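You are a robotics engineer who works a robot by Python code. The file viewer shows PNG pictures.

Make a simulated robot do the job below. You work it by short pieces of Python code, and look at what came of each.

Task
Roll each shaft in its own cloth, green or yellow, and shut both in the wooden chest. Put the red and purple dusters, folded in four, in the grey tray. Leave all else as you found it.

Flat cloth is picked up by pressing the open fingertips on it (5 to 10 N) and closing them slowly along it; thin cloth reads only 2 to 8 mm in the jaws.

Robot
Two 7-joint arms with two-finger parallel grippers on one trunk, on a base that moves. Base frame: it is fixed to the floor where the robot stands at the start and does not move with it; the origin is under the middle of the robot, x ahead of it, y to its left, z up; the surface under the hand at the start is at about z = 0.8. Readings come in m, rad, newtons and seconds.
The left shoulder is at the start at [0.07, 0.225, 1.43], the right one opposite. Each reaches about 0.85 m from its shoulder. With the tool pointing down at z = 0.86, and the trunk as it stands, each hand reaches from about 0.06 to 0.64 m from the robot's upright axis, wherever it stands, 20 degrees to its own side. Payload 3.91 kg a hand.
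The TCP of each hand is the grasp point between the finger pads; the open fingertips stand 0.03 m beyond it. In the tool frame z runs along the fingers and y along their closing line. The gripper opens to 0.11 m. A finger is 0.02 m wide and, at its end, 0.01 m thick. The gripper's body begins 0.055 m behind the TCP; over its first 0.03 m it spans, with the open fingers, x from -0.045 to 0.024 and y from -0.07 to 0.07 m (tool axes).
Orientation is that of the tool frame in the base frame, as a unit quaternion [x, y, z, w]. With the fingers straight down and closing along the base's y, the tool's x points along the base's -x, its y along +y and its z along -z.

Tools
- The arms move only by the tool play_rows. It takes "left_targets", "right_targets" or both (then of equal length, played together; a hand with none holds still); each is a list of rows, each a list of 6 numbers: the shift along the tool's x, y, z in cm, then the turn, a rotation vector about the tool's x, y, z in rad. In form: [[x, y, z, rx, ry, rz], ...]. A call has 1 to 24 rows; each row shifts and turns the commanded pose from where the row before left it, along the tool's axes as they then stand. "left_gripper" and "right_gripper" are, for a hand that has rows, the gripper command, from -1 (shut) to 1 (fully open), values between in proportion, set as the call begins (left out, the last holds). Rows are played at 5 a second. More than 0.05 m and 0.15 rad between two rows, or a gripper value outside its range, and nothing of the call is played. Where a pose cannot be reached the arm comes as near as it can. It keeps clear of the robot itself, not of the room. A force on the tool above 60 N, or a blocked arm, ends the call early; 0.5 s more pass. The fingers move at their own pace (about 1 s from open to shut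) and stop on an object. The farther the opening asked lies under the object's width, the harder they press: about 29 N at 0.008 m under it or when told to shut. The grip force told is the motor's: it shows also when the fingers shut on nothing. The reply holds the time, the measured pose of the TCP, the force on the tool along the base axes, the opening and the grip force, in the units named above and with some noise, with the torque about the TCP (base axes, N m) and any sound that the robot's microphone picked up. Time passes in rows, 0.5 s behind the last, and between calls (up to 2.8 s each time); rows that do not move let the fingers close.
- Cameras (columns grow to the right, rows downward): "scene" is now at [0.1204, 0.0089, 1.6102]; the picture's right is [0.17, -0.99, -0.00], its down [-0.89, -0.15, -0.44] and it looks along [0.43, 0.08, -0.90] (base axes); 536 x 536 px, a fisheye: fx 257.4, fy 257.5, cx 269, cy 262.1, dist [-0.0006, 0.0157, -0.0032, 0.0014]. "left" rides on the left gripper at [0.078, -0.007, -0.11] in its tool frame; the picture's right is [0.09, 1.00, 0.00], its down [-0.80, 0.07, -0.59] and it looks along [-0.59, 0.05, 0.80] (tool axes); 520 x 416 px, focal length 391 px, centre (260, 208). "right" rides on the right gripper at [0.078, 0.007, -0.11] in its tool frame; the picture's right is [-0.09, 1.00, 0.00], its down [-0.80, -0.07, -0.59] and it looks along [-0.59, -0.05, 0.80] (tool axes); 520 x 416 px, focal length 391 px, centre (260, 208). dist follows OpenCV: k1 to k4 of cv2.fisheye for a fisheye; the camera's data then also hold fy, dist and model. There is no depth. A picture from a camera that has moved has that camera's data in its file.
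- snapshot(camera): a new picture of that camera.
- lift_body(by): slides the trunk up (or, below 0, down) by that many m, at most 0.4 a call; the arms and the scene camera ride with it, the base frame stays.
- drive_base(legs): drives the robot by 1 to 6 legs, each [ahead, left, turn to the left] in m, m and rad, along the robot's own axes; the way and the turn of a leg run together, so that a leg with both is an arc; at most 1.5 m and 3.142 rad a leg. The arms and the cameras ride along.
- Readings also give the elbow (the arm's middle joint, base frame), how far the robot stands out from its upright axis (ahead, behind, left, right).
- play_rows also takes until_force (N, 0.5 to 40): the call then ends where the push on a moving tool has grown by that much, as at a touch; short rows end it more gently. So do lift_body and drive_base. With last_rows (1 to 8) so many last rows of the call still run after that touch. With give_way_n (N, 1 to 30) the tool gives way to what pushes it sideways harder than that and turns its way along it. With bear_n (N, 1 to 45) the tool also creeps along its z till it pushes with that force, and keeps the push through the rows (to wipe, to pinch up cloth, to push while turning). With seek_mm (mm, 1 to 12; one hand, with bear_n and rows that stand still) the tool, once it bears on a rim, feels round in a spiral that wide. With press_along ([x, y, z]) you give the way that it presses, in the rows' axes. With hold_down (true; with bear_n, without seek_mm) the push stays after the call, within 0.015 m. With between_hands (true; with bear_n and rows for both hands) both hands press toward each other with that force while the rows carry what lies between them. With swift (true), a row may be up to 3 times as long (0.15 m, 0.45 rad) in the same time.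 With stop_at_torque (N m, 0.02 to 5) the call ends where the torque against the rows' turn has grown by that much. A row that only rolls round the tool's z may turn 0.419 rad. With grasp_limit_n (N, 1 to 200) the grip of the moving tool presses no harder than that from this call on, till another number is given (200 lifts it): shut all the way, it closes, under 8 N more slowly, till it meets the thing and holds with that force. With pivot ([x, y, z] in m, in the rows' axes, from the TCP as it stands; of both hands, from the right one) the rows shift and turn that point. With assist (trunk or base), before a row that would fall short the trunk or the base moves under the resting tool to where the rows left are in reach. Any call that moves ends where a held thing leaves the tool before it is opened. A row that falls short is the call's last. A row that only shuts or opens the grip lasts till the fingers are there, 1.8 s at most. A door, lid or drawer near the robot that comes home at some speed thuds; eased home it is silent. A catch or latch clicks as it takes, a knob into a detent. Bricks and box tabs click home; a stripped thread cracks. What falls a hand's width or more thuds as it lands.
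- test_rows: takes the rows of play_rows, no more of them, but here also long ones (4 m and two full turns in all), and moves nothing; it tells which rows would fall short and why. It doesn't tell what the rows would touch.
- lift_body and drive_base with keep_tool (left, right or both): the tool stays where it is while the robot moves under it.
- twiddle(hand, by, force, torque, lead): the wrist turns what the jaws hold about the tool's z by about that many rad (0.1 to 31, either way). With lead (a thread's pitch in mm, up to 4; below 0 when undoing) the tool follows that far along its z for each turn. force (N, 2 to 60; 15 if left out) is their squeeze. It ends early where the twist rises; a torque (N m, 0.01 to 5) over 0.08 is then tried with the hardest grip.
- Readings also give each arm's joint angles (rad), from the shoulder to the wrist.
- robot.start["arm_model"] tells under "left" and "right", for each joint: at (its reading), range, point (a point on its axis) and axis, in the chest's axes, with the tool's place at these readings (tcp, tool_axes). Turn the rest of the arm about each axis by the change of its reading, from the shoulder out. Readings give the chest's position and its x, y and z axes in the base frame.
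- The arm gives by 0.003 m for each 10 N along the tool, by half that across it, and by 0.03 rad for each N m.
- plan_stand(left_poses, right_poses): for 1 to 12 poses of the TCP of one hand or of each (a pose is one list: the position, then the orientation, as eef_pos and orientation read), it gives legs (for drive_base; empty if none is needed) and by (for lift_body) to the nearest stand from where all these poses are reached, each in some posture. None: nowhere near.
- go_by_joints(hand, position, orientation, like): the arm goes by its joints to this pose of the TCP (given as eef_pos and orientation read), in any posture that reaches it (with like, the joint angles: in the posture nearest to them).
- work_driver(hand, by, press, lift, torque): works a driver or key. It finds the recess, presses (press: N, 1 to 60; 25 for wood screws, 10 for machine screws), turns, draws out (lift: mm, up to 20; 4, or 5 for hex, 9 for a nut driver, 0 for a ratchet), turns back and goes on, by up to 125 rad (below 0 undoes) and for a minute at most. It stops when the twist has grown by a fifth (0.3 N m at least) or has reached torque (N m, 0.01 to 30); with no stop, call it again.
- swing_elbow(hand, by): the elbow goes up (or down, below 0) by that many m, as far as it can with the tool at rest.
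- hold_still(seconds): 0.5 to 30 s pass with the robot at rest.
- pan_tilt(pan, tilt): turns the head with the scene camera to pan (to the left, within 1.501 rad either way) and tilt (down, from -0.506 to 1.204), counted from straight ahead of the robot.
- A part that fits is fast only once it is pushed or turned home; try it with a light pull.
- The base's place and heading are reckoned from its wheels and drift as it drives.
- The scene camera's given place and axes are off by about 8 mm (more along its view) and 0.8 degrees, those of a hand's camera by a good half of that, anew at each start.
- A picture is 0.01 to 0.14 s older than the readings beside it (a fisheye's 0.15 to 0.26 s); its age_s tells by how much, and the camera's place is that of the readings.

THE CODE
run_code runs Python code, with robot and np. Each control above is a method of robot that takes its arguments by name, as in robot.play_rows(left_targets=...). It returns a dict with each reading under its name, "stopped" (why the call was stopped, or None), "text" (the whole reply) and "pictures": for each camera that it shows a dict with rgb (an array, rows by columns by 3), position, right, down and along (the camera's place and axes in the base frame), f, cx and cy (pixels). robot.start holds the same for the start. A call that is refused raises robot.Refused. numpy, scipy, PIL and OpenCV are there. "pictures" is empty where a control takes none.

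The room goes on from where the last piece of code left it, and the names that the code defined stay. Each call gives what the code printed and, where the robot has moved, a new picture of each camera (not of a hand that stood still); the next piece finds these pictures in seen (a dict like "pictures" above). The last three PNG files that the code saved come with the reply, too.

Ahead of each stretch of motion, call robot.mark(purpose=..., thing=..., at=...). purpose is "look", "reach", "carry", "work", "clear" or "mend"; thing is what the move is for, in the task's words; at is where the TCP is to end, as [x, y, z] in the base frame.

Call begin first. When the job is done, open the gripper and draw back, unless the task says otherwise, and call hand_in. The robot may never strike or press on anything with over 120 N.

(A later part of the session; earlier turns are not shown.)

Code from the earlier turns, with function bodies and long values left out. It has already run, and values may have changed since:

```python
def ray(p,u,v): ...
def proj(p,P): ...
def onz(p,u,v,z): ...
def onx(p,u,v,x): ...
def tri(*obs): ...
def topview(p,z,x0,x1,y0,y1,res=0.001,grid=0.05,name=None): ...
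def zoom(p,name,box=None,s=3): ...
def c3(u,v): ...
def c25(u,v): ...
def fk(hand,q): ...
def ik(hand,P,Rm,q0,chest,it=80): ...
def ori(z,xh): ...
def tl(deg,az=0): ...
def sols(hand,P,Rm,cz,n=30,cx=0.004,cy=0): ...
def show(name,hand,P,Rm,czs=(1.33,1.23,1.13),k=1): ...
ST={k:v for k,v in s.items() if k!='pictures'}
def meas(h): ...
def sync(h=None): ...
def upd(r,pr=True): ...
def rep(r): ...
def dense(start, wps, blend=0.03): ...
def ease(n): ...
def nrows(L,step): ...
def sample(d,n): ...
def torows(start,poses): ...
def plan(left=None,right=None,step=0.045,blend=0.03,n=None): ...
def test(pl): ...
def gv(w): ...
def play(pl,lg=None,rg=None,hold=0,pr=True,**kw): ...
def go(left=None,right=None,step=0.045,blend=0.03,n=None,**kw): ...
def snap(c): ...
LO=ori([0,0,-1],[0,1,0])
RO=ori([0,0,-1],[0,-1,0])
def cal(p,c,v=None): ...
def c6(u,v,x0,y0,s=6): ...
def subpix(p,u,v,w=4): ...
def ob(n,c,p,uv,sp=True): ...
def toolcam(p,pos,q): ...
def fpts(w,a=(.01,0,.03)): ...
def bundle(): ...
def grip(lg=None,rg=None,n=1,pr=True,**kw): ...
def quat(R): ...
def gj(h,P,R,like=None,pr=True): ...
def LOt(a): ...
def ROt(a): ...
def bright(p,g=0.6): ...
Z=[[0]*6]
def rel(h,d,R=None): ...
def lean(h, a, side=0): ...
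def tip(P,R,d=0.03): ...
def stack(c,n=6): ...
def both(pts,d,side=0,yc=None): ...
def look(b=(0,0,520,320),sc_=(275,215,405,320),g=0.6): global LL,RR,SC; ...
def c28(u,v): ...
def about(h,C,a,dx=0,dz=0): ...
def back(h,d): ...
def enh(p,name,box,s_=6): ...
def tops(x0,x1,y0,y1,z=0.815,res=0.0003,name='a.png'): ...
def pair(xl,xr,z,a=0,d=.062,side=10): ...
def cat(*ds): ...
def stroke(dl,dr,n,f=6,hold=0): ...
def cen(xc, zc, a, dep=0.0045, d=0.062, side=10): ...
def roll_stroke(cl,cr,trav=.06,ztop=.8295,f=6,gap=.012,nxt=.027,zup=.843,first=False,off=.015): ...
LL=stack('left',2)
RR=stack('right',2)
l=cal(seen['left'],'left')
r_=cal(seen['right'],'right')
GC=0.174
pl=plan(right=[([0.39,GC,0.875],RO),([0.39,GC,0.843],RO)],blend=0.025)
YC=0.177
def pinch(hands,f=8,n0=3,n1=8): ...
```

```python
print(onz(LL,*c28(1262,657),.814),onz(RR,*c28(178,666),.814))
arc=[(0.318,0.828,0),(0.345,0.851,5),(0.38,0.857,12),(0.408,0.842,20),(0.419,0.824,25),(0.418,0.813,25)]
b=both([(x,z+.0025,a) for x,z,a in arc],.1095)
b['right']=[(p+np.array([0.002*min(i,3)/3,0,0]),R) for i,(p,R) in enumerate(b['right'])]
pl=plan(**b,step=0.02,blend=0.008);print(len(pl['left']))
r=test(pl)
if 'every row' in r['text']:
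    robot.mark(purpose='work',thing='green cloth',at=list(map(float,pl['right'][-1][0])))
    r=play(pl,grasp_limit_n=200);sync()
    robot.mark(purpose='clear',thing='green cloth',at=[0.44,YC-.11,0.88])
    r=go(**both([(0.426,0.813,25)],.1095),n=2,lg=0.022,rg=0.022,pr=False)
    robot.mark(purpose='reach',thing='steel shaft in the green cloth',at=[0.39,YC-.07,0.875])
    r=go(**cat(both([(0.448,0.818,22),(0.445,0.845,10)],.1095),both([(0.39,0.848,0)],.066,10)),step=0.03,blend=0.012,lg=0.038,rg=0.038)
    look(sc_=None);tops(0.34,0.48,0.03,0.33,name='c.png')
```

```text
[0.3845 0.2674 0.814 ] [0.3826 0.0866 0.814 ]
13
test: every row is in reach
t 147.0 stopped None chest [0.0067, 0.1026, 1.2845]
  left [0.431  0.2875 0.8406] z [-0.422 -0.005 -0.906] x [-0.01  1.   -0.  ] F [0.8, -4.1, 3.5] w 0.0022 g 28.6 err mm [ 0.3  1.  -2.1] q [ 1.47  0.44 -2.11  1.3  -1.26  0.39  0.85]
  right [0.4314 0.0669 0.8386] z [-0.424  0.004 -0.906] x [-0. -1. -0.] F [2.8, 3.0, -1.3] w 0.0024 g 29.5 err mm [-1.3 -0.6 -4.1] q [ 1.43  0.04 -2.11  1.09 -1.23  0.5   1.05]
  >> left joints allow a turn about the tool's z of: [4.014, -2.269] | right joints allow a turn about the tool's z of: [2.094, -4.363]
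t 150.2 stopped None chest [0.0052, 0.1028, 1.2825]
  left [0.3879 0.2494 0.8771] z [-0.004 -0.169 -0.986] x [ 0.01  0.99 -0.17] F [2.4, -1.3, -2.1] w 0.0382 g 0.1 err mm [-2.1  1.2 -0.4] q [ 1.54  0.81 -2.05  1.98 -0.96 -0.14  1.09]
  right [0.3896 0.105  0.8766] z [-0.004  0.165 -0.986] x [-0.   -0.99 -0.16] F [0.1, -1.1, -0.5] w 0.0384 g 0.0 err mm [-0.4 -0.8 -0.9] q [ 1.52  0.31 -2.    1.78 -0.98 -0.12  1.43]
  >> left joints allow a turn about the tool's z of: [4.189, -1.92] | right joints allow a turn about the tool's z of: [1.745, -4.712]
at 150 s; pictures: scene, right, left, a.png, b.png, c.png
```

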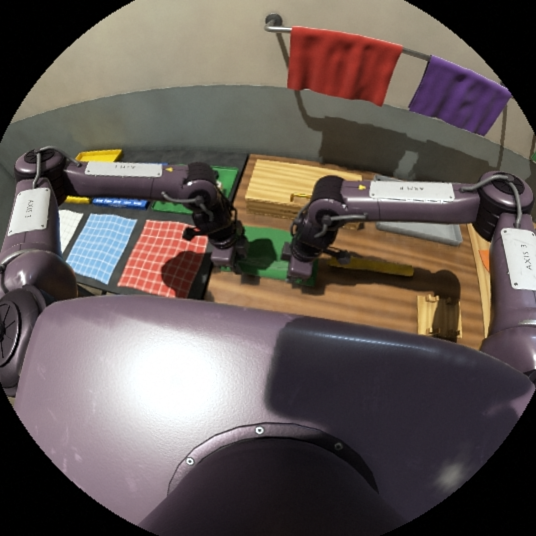

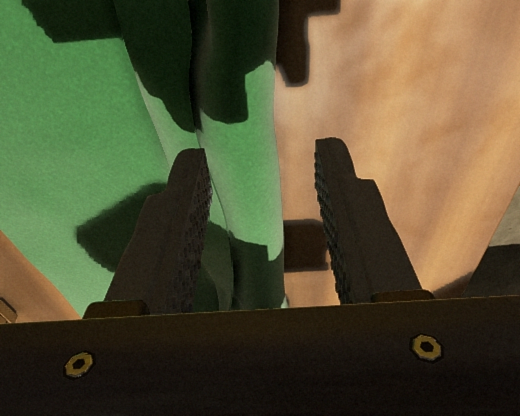

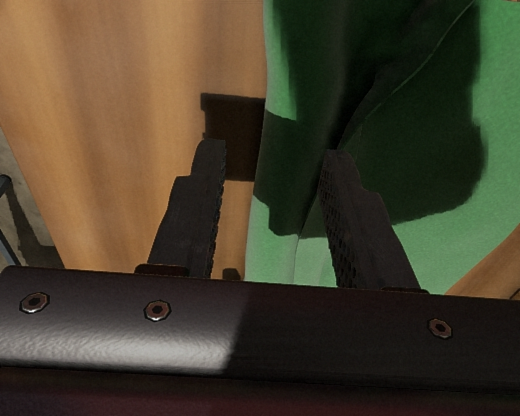

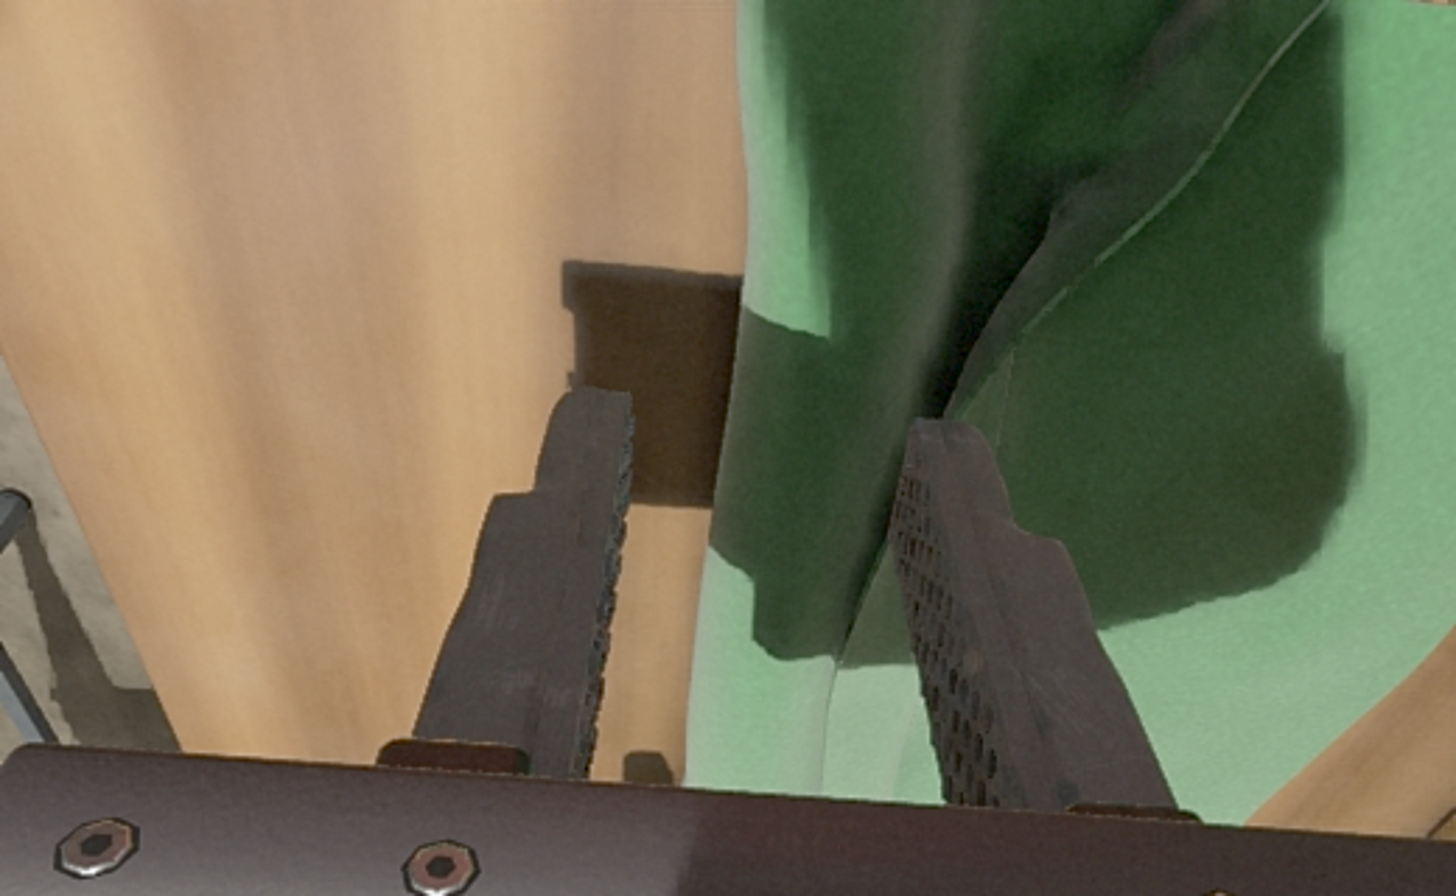

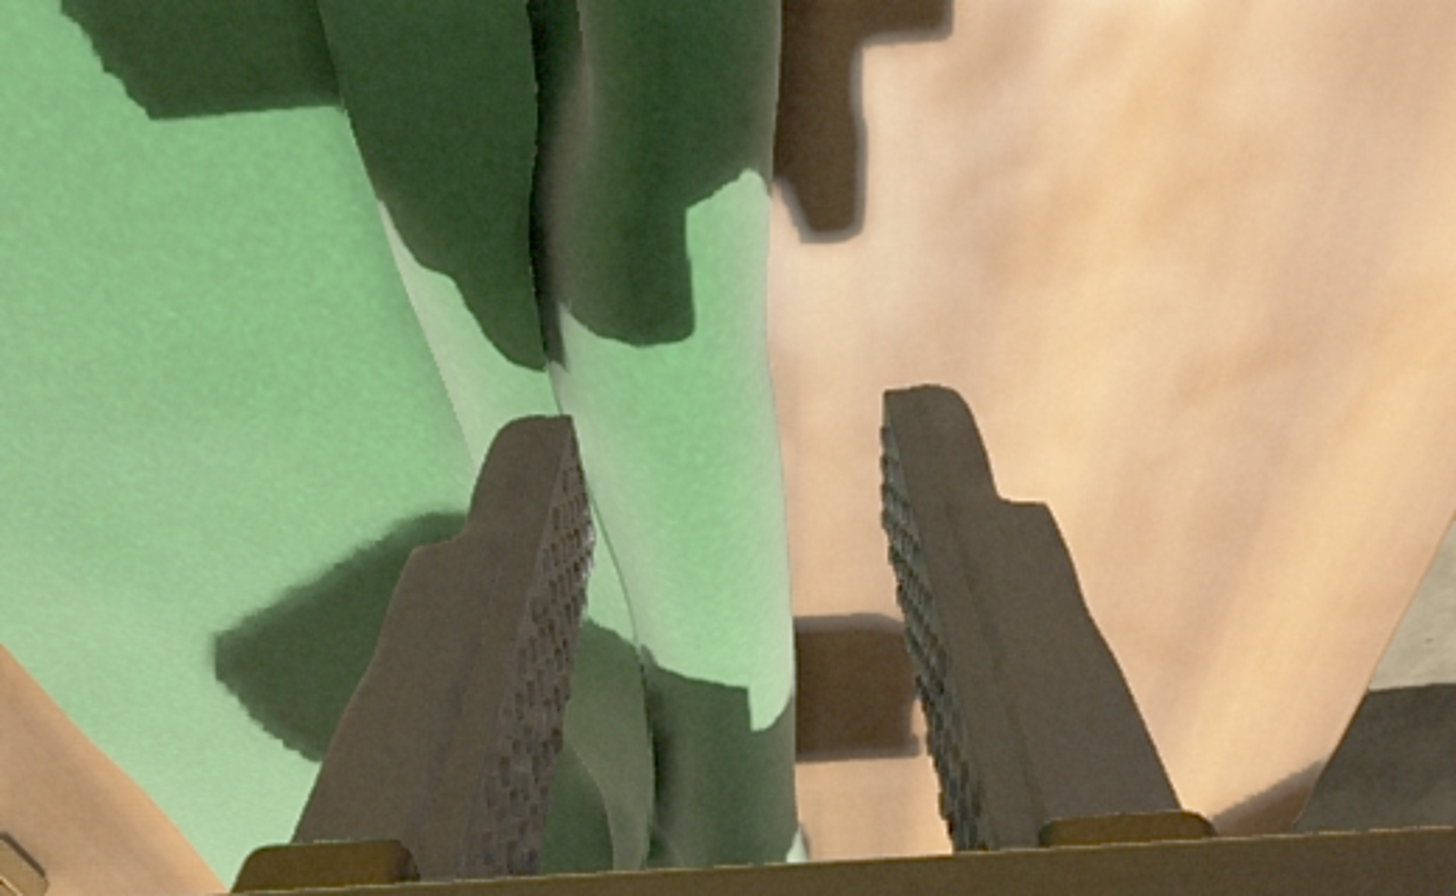

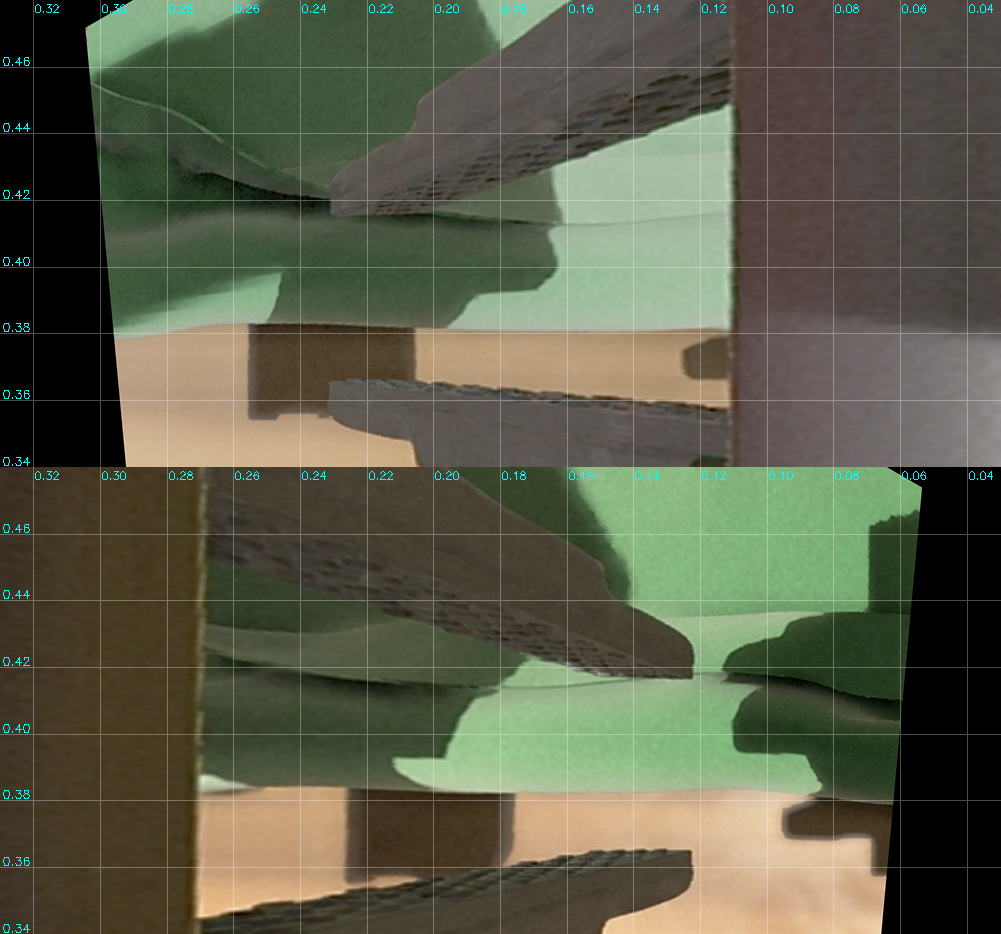

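```python
sync()
DG=.066
def cenG(xc,zc,a,dep=0.0055): return cen(xc,zc,a,dep,d=DG)
X=0.3975
robot.mark(purpose='work',thing='steel shaft in the green cloth',at=[0.435,YC-.07,0.84])
r=go(**cat(cenG(X-.002,.842,-10),cenG(X,.8142,-10)),step=0.016,blend=0.008,pr=False)
r=grip(lg=0,rg=0,n=1,grasp_limit_n=25)
if min(ST['left_grip_width'],ST['right_grip_width'])>0.02:
    pl=plan(**cat(cenG(X+.002,.827,-2),cenG(X+.028,.8275,30)),step=0.03,blend=0.008)
    r=test(pl)
    if 'every row' in r['text']: r=play(pl)
look(sc_=(200,205,350,320))
```

```text
t 153.6 stopped None chest [0.0055, 0.1027, 1.2825]
  left [0.3941 0.2472 0.8383] z [ 0.17  -0.17  -0.971] x [ 0.03  0.99 -0.17] F [-1.6, 0.8, 1.8] w 0.0269 g 23.0 err mm [ 0.8 -0.1  0.3] q [ 1.43  0.82 -2.1   1.98 -0.76 -0.39  0.98]
  right [0.3943 0.107  0.8385] z [ 0.176  0.172 -0.969] x [ 0.03 -0.99 -0.17] F [1.6, -0.5, 0.7] w 0.0268 g 23.4 err mm [1.  0.3 0.5] q [ 1.44  0.29 -2.08  1.79 -0.85 -0.39  1.39]
  >> left joints allow a turn about the tool's z of: [4.189, -2.094] | right joints allow a turn about the tool's z of: [5.061, -4.712]
test: every row is in reach
t 156.4 stopped None chest [0.0075, 0.1027, 1.283]
  left [0.4387 0.2476 0.8476] z [-0.493 -0.178 -0.852] x [-0.09  0.98 -0.16] F [-1.4, -0.5, -2.8] w 0.0268 g 22.8 err mm [ 1.1  0.3 -0.8] q [ 1.44  0.39 -2.08  1.19 -1.23  0.59  0.82]
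  right [0.439  0.1069 0.8487] z [-0.492  0.17  -0.854] x [-0.09 -0.99 -0.15] F [1.1, -0.5, -4.1] w 0.0268 g 22.7 err mm [1.4 0.2 0.3] q [ 1.4   0.01 -2.06  0.97 -1.19  0.65  1.03]
  >> left joints allow a turn about the tool's z of: [4.189, -2.269] | right joints allow a turn about the tool's z of: [2.094, -4.538]
at 156 s; pictures: scene, right, left, a.png, b.png, c.png
```

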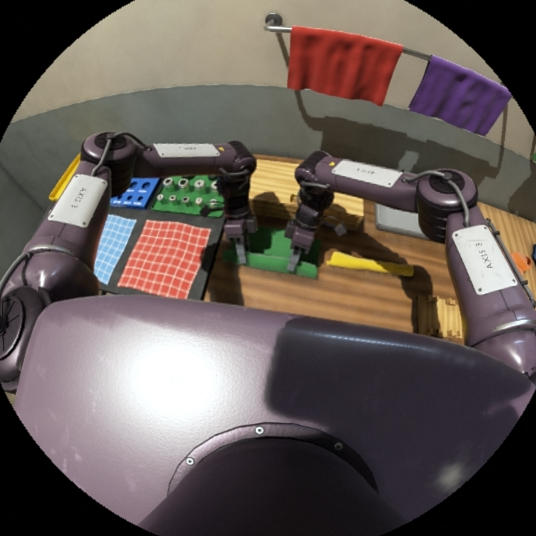

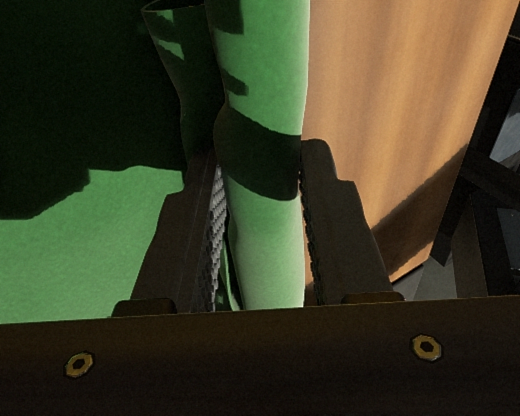

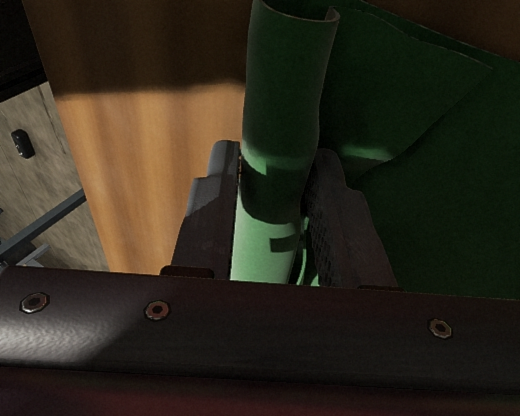

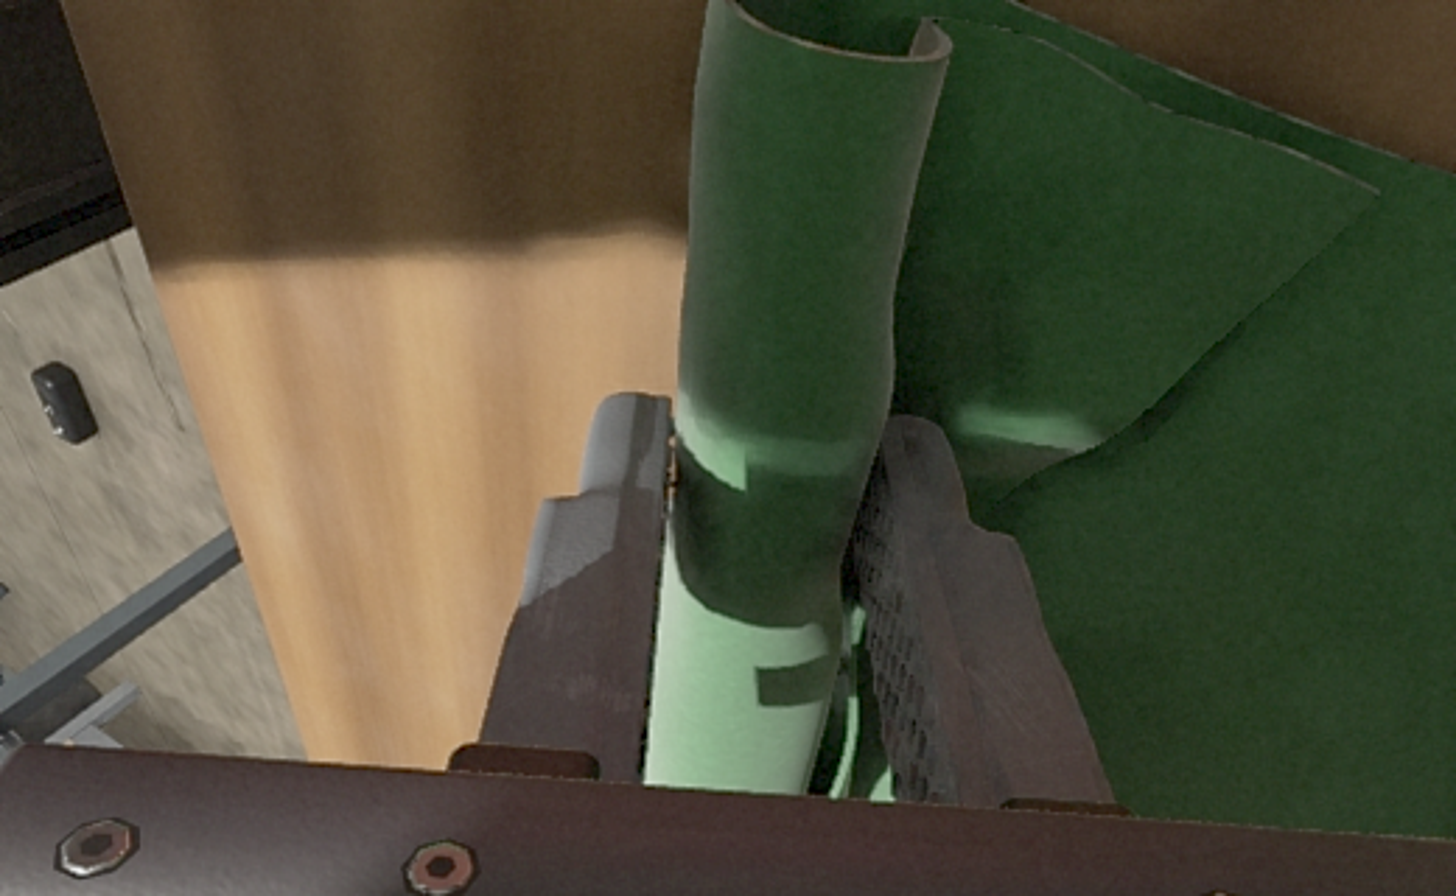

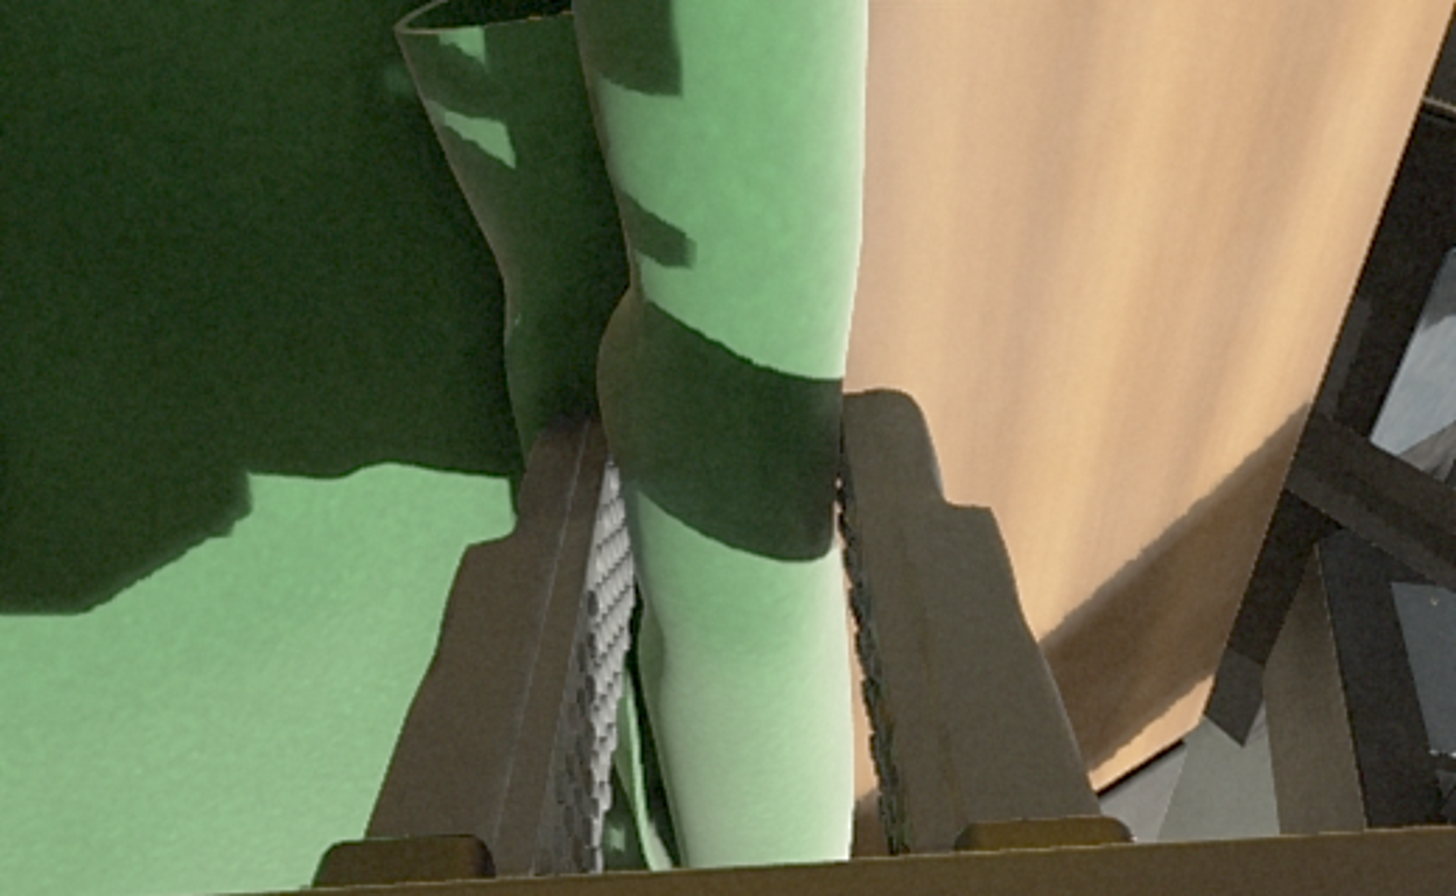

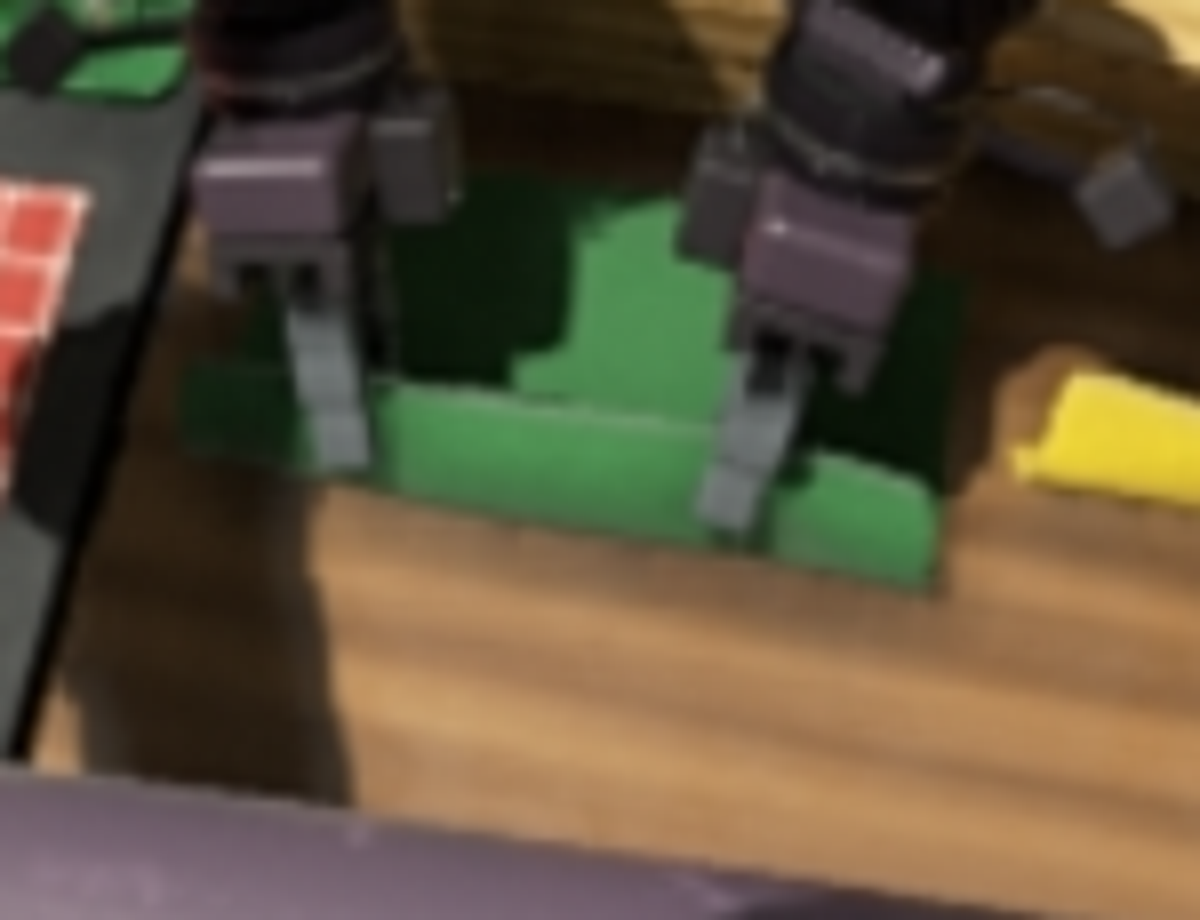

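```python
r=go(**cat(cenG(X+.031,.822,24),cenG(X+.031,.8182,15)),step=0.025,blend=0.004)
r=grip(lg=0.036,rg=0.036,n=1,grasp_limit_n=200,pr=False)
_pair=pair
def pair(xl,xr,z,a=0,d=DG,side=10):
    return dict(left=[tip([xl,YC+d,z],lean('left',a,side))],right=[tip([xr,YC-d,z],lean('right',a,side))])
b=pair(X+.024,X+.024,.846)
r=go(left=[back('left',0.026)]+b['left'],right=[back('right',0.026)]+b['right'],step=0.03,blend=0.01)
sync();look(sc_=None);tops(0.38,0.52,0.03,0.33,name='c.png')
```

```text
t 158.0 stopped None chest [0.0068, 0.1026, 1.2827]
  left [0.4346 0.2474 0.8407] z [-0.252 -0.17  -0.953] x [-0.04  0.99 -0.17] F [-3.5, -0.3, 0.9] w 0.0268 g 22.9 err mm [-0.1  0.1 -0.8] q [ 1.47  0.57 -2.05  1.52 -1.04  0.25  0.97]
  right [0.4353 0.1072 0.8418] z [-0.254  0.169 -0.952] x [-0.05 -0.99 -0.16] F [1.9, 0.2, -4.4] w 0.0268 g 22.7 err mm [0.6 0.5 0.3] q [ 1.43  0.18 -2.    1.32 -1.03  0.27  1.2 ]
  >> left joints allow a turn about the tool's z of: [4.189, -2.269] | right joints allow a turn about the tool's z of: [2.094, -4.538]
t 160.4 stopped None chest [0.0055, 0.1031, 1.2828]
  left [0.422  0.249  0.8751] z [ 0.002 -0.173 -0.985] x [-0.01  0.98 -0.17] F [1.1, -0.5, -0.3] w 0.0357 g 0.0 err mm [ 0.5  0.8 -0.4] q [ 1.53  0.76 -2.02  1.86 -0.96 -0.08  1.05]
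  right [0.4221 0.1068 0.8764] z [ 0.001  0.17  -0.985] x [ 0.   -0.99 -0.17] F [-0.3, 0.4, 2.0] w 0.0357 g 0.1 err mm [0.6 1.  0.9] q [ 1.52  0.3  -1.99  1.67 -0.97 -0.06  1.35]
  >> left joints allow a turn about the tool's z of: [4.189, -2.094] | right joints allow a turn about the tool's z of: [1.92, -4.712]
at 160 s; pictures: scene, right, left, a.png, b.png, c.png
```

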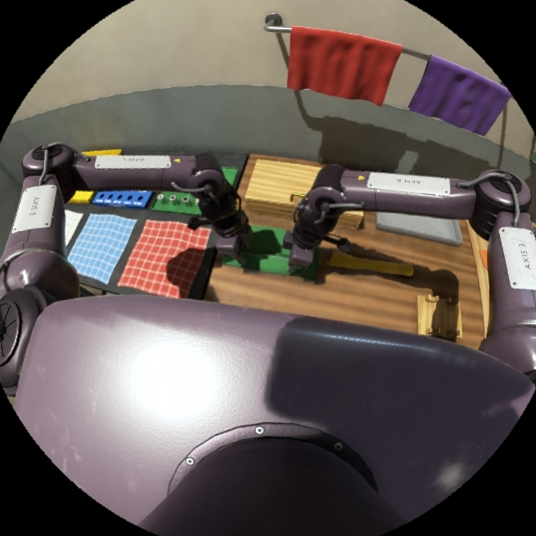

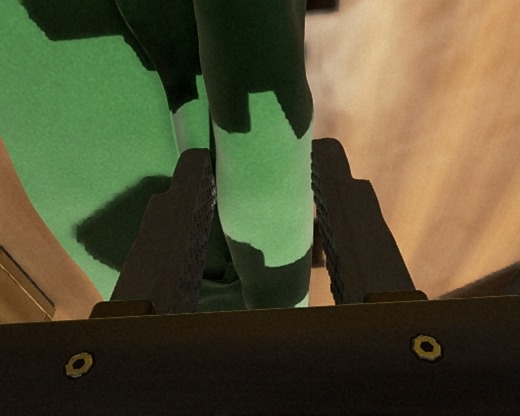

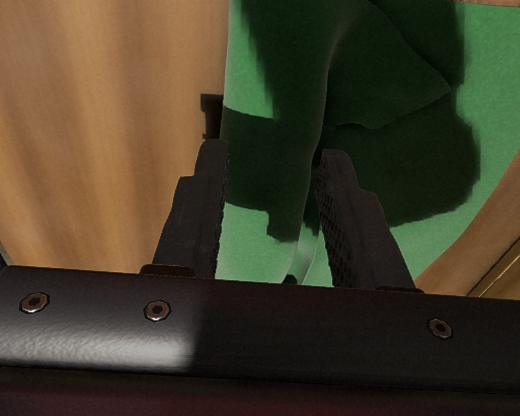

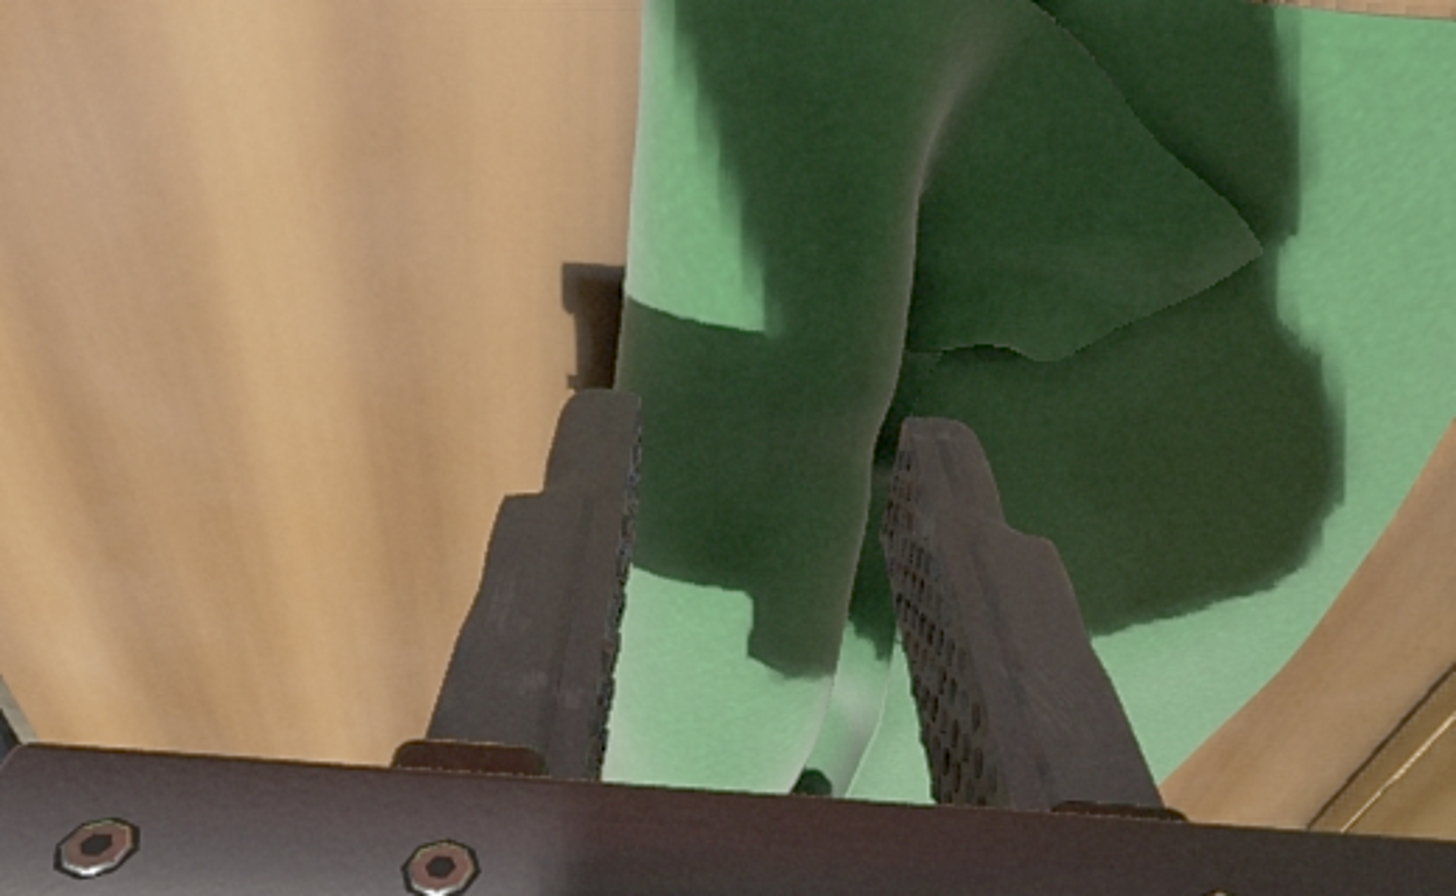

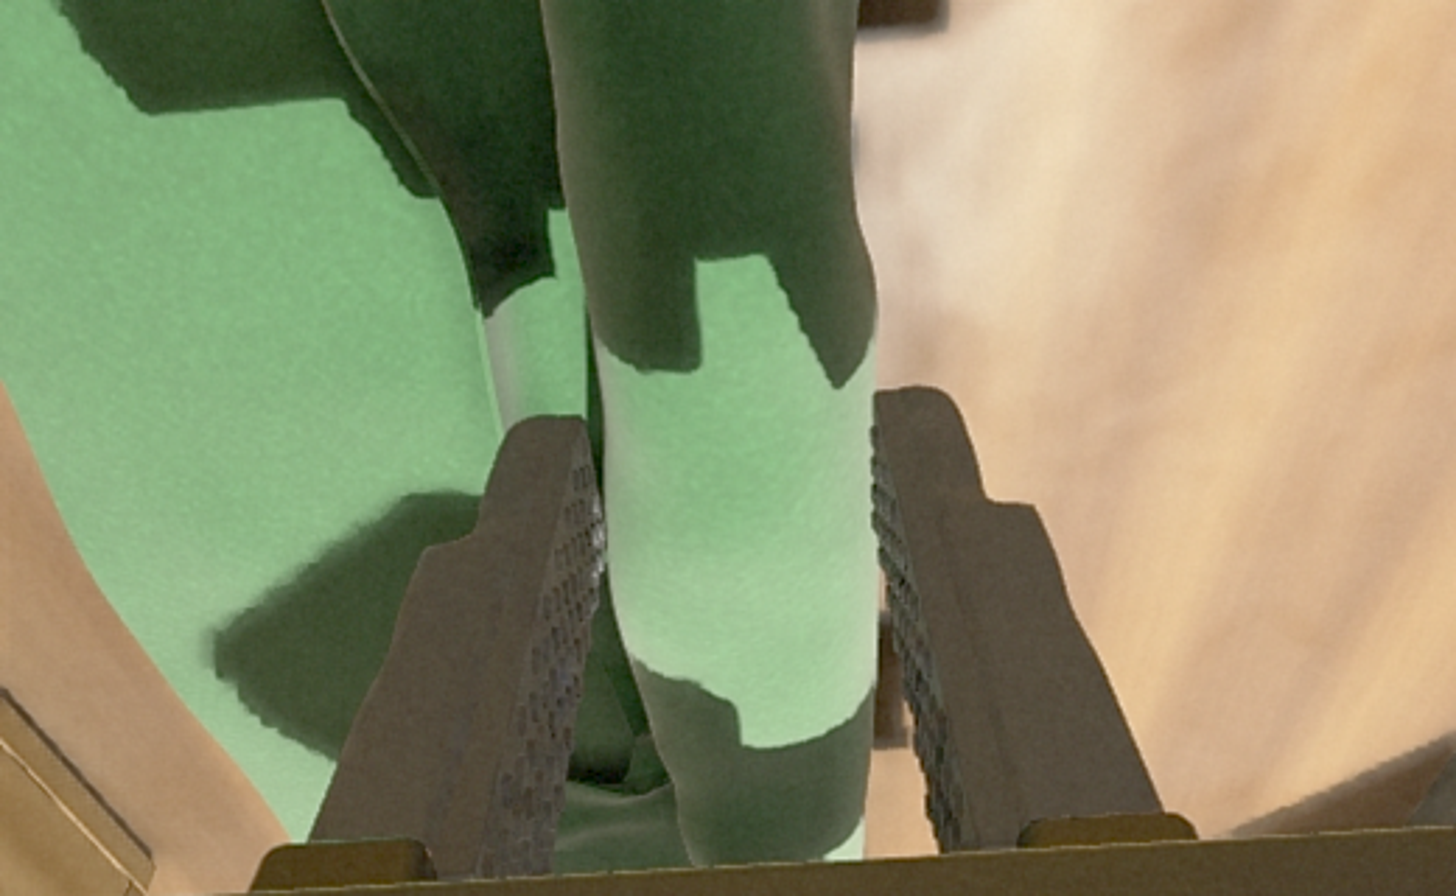

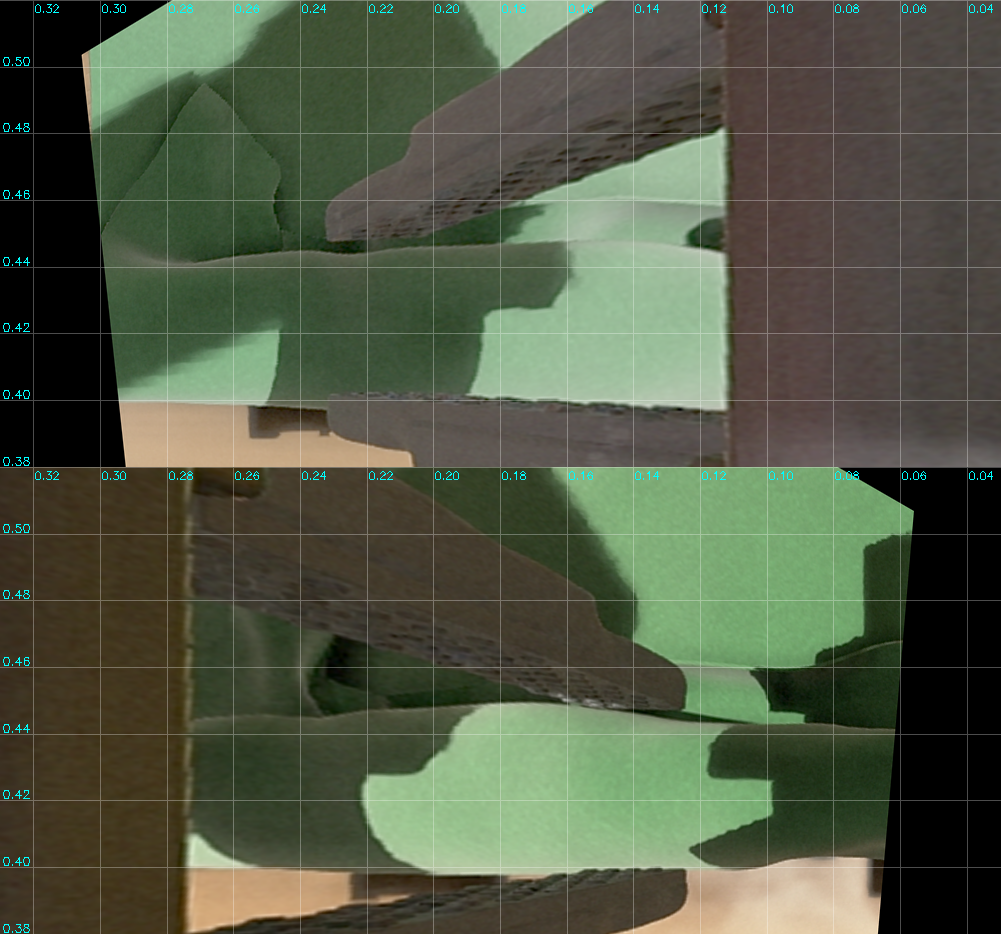

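```python
robot.mark(purpose='work',thing='steel shaft in the green cloth',at=[0.477,YC-.07,0.86])
r=go(**pair(.413,.413,.845),n=2,lg=0.012,rg=0.012,pr=False)
r=roll_stroke(.428,.428,trav=.063,nxt=.03,ztop=.8335,zup=.849)
look(sc_=None);tops(0.40,0.57,0.03,0.33,name='c.png')
```

```text
t 165.5 stopped None chest [0.0066, 0.1027, 1.2828]
  left [0.4751 0.2455 0.8525] z [-0.005 -0.173 -0.985] x [ 0.    0.98 -0.17] F [-1.0, -0.7, -0.1] w 0.0118 g 0.1 err mm [ -0.9  -2.7 -10.5] q [ 1.47  0.64 -2.    1.61 -0.94  0.    0.95]
  right [0.4747 0.107  0.8541] z [-0.003  0.178 -0.984] x [-0.   -0.98 -0.18] F [-0.8, -0.5, 0.3] w 0.0118 g 0.1 err mm [-1.3  1.2 -8.9] q [ 1.47  0.23 -1.99  1.43 -0.95  0.02  1.21]
  >> left joints allow a turn about the tool's z of: [4.189, -2.269] | right joints allow a turn about the tool's z of: [2.094, -4.538]
at 167 s; pictures: scene, right, left, a.png, b.png, c.png
```

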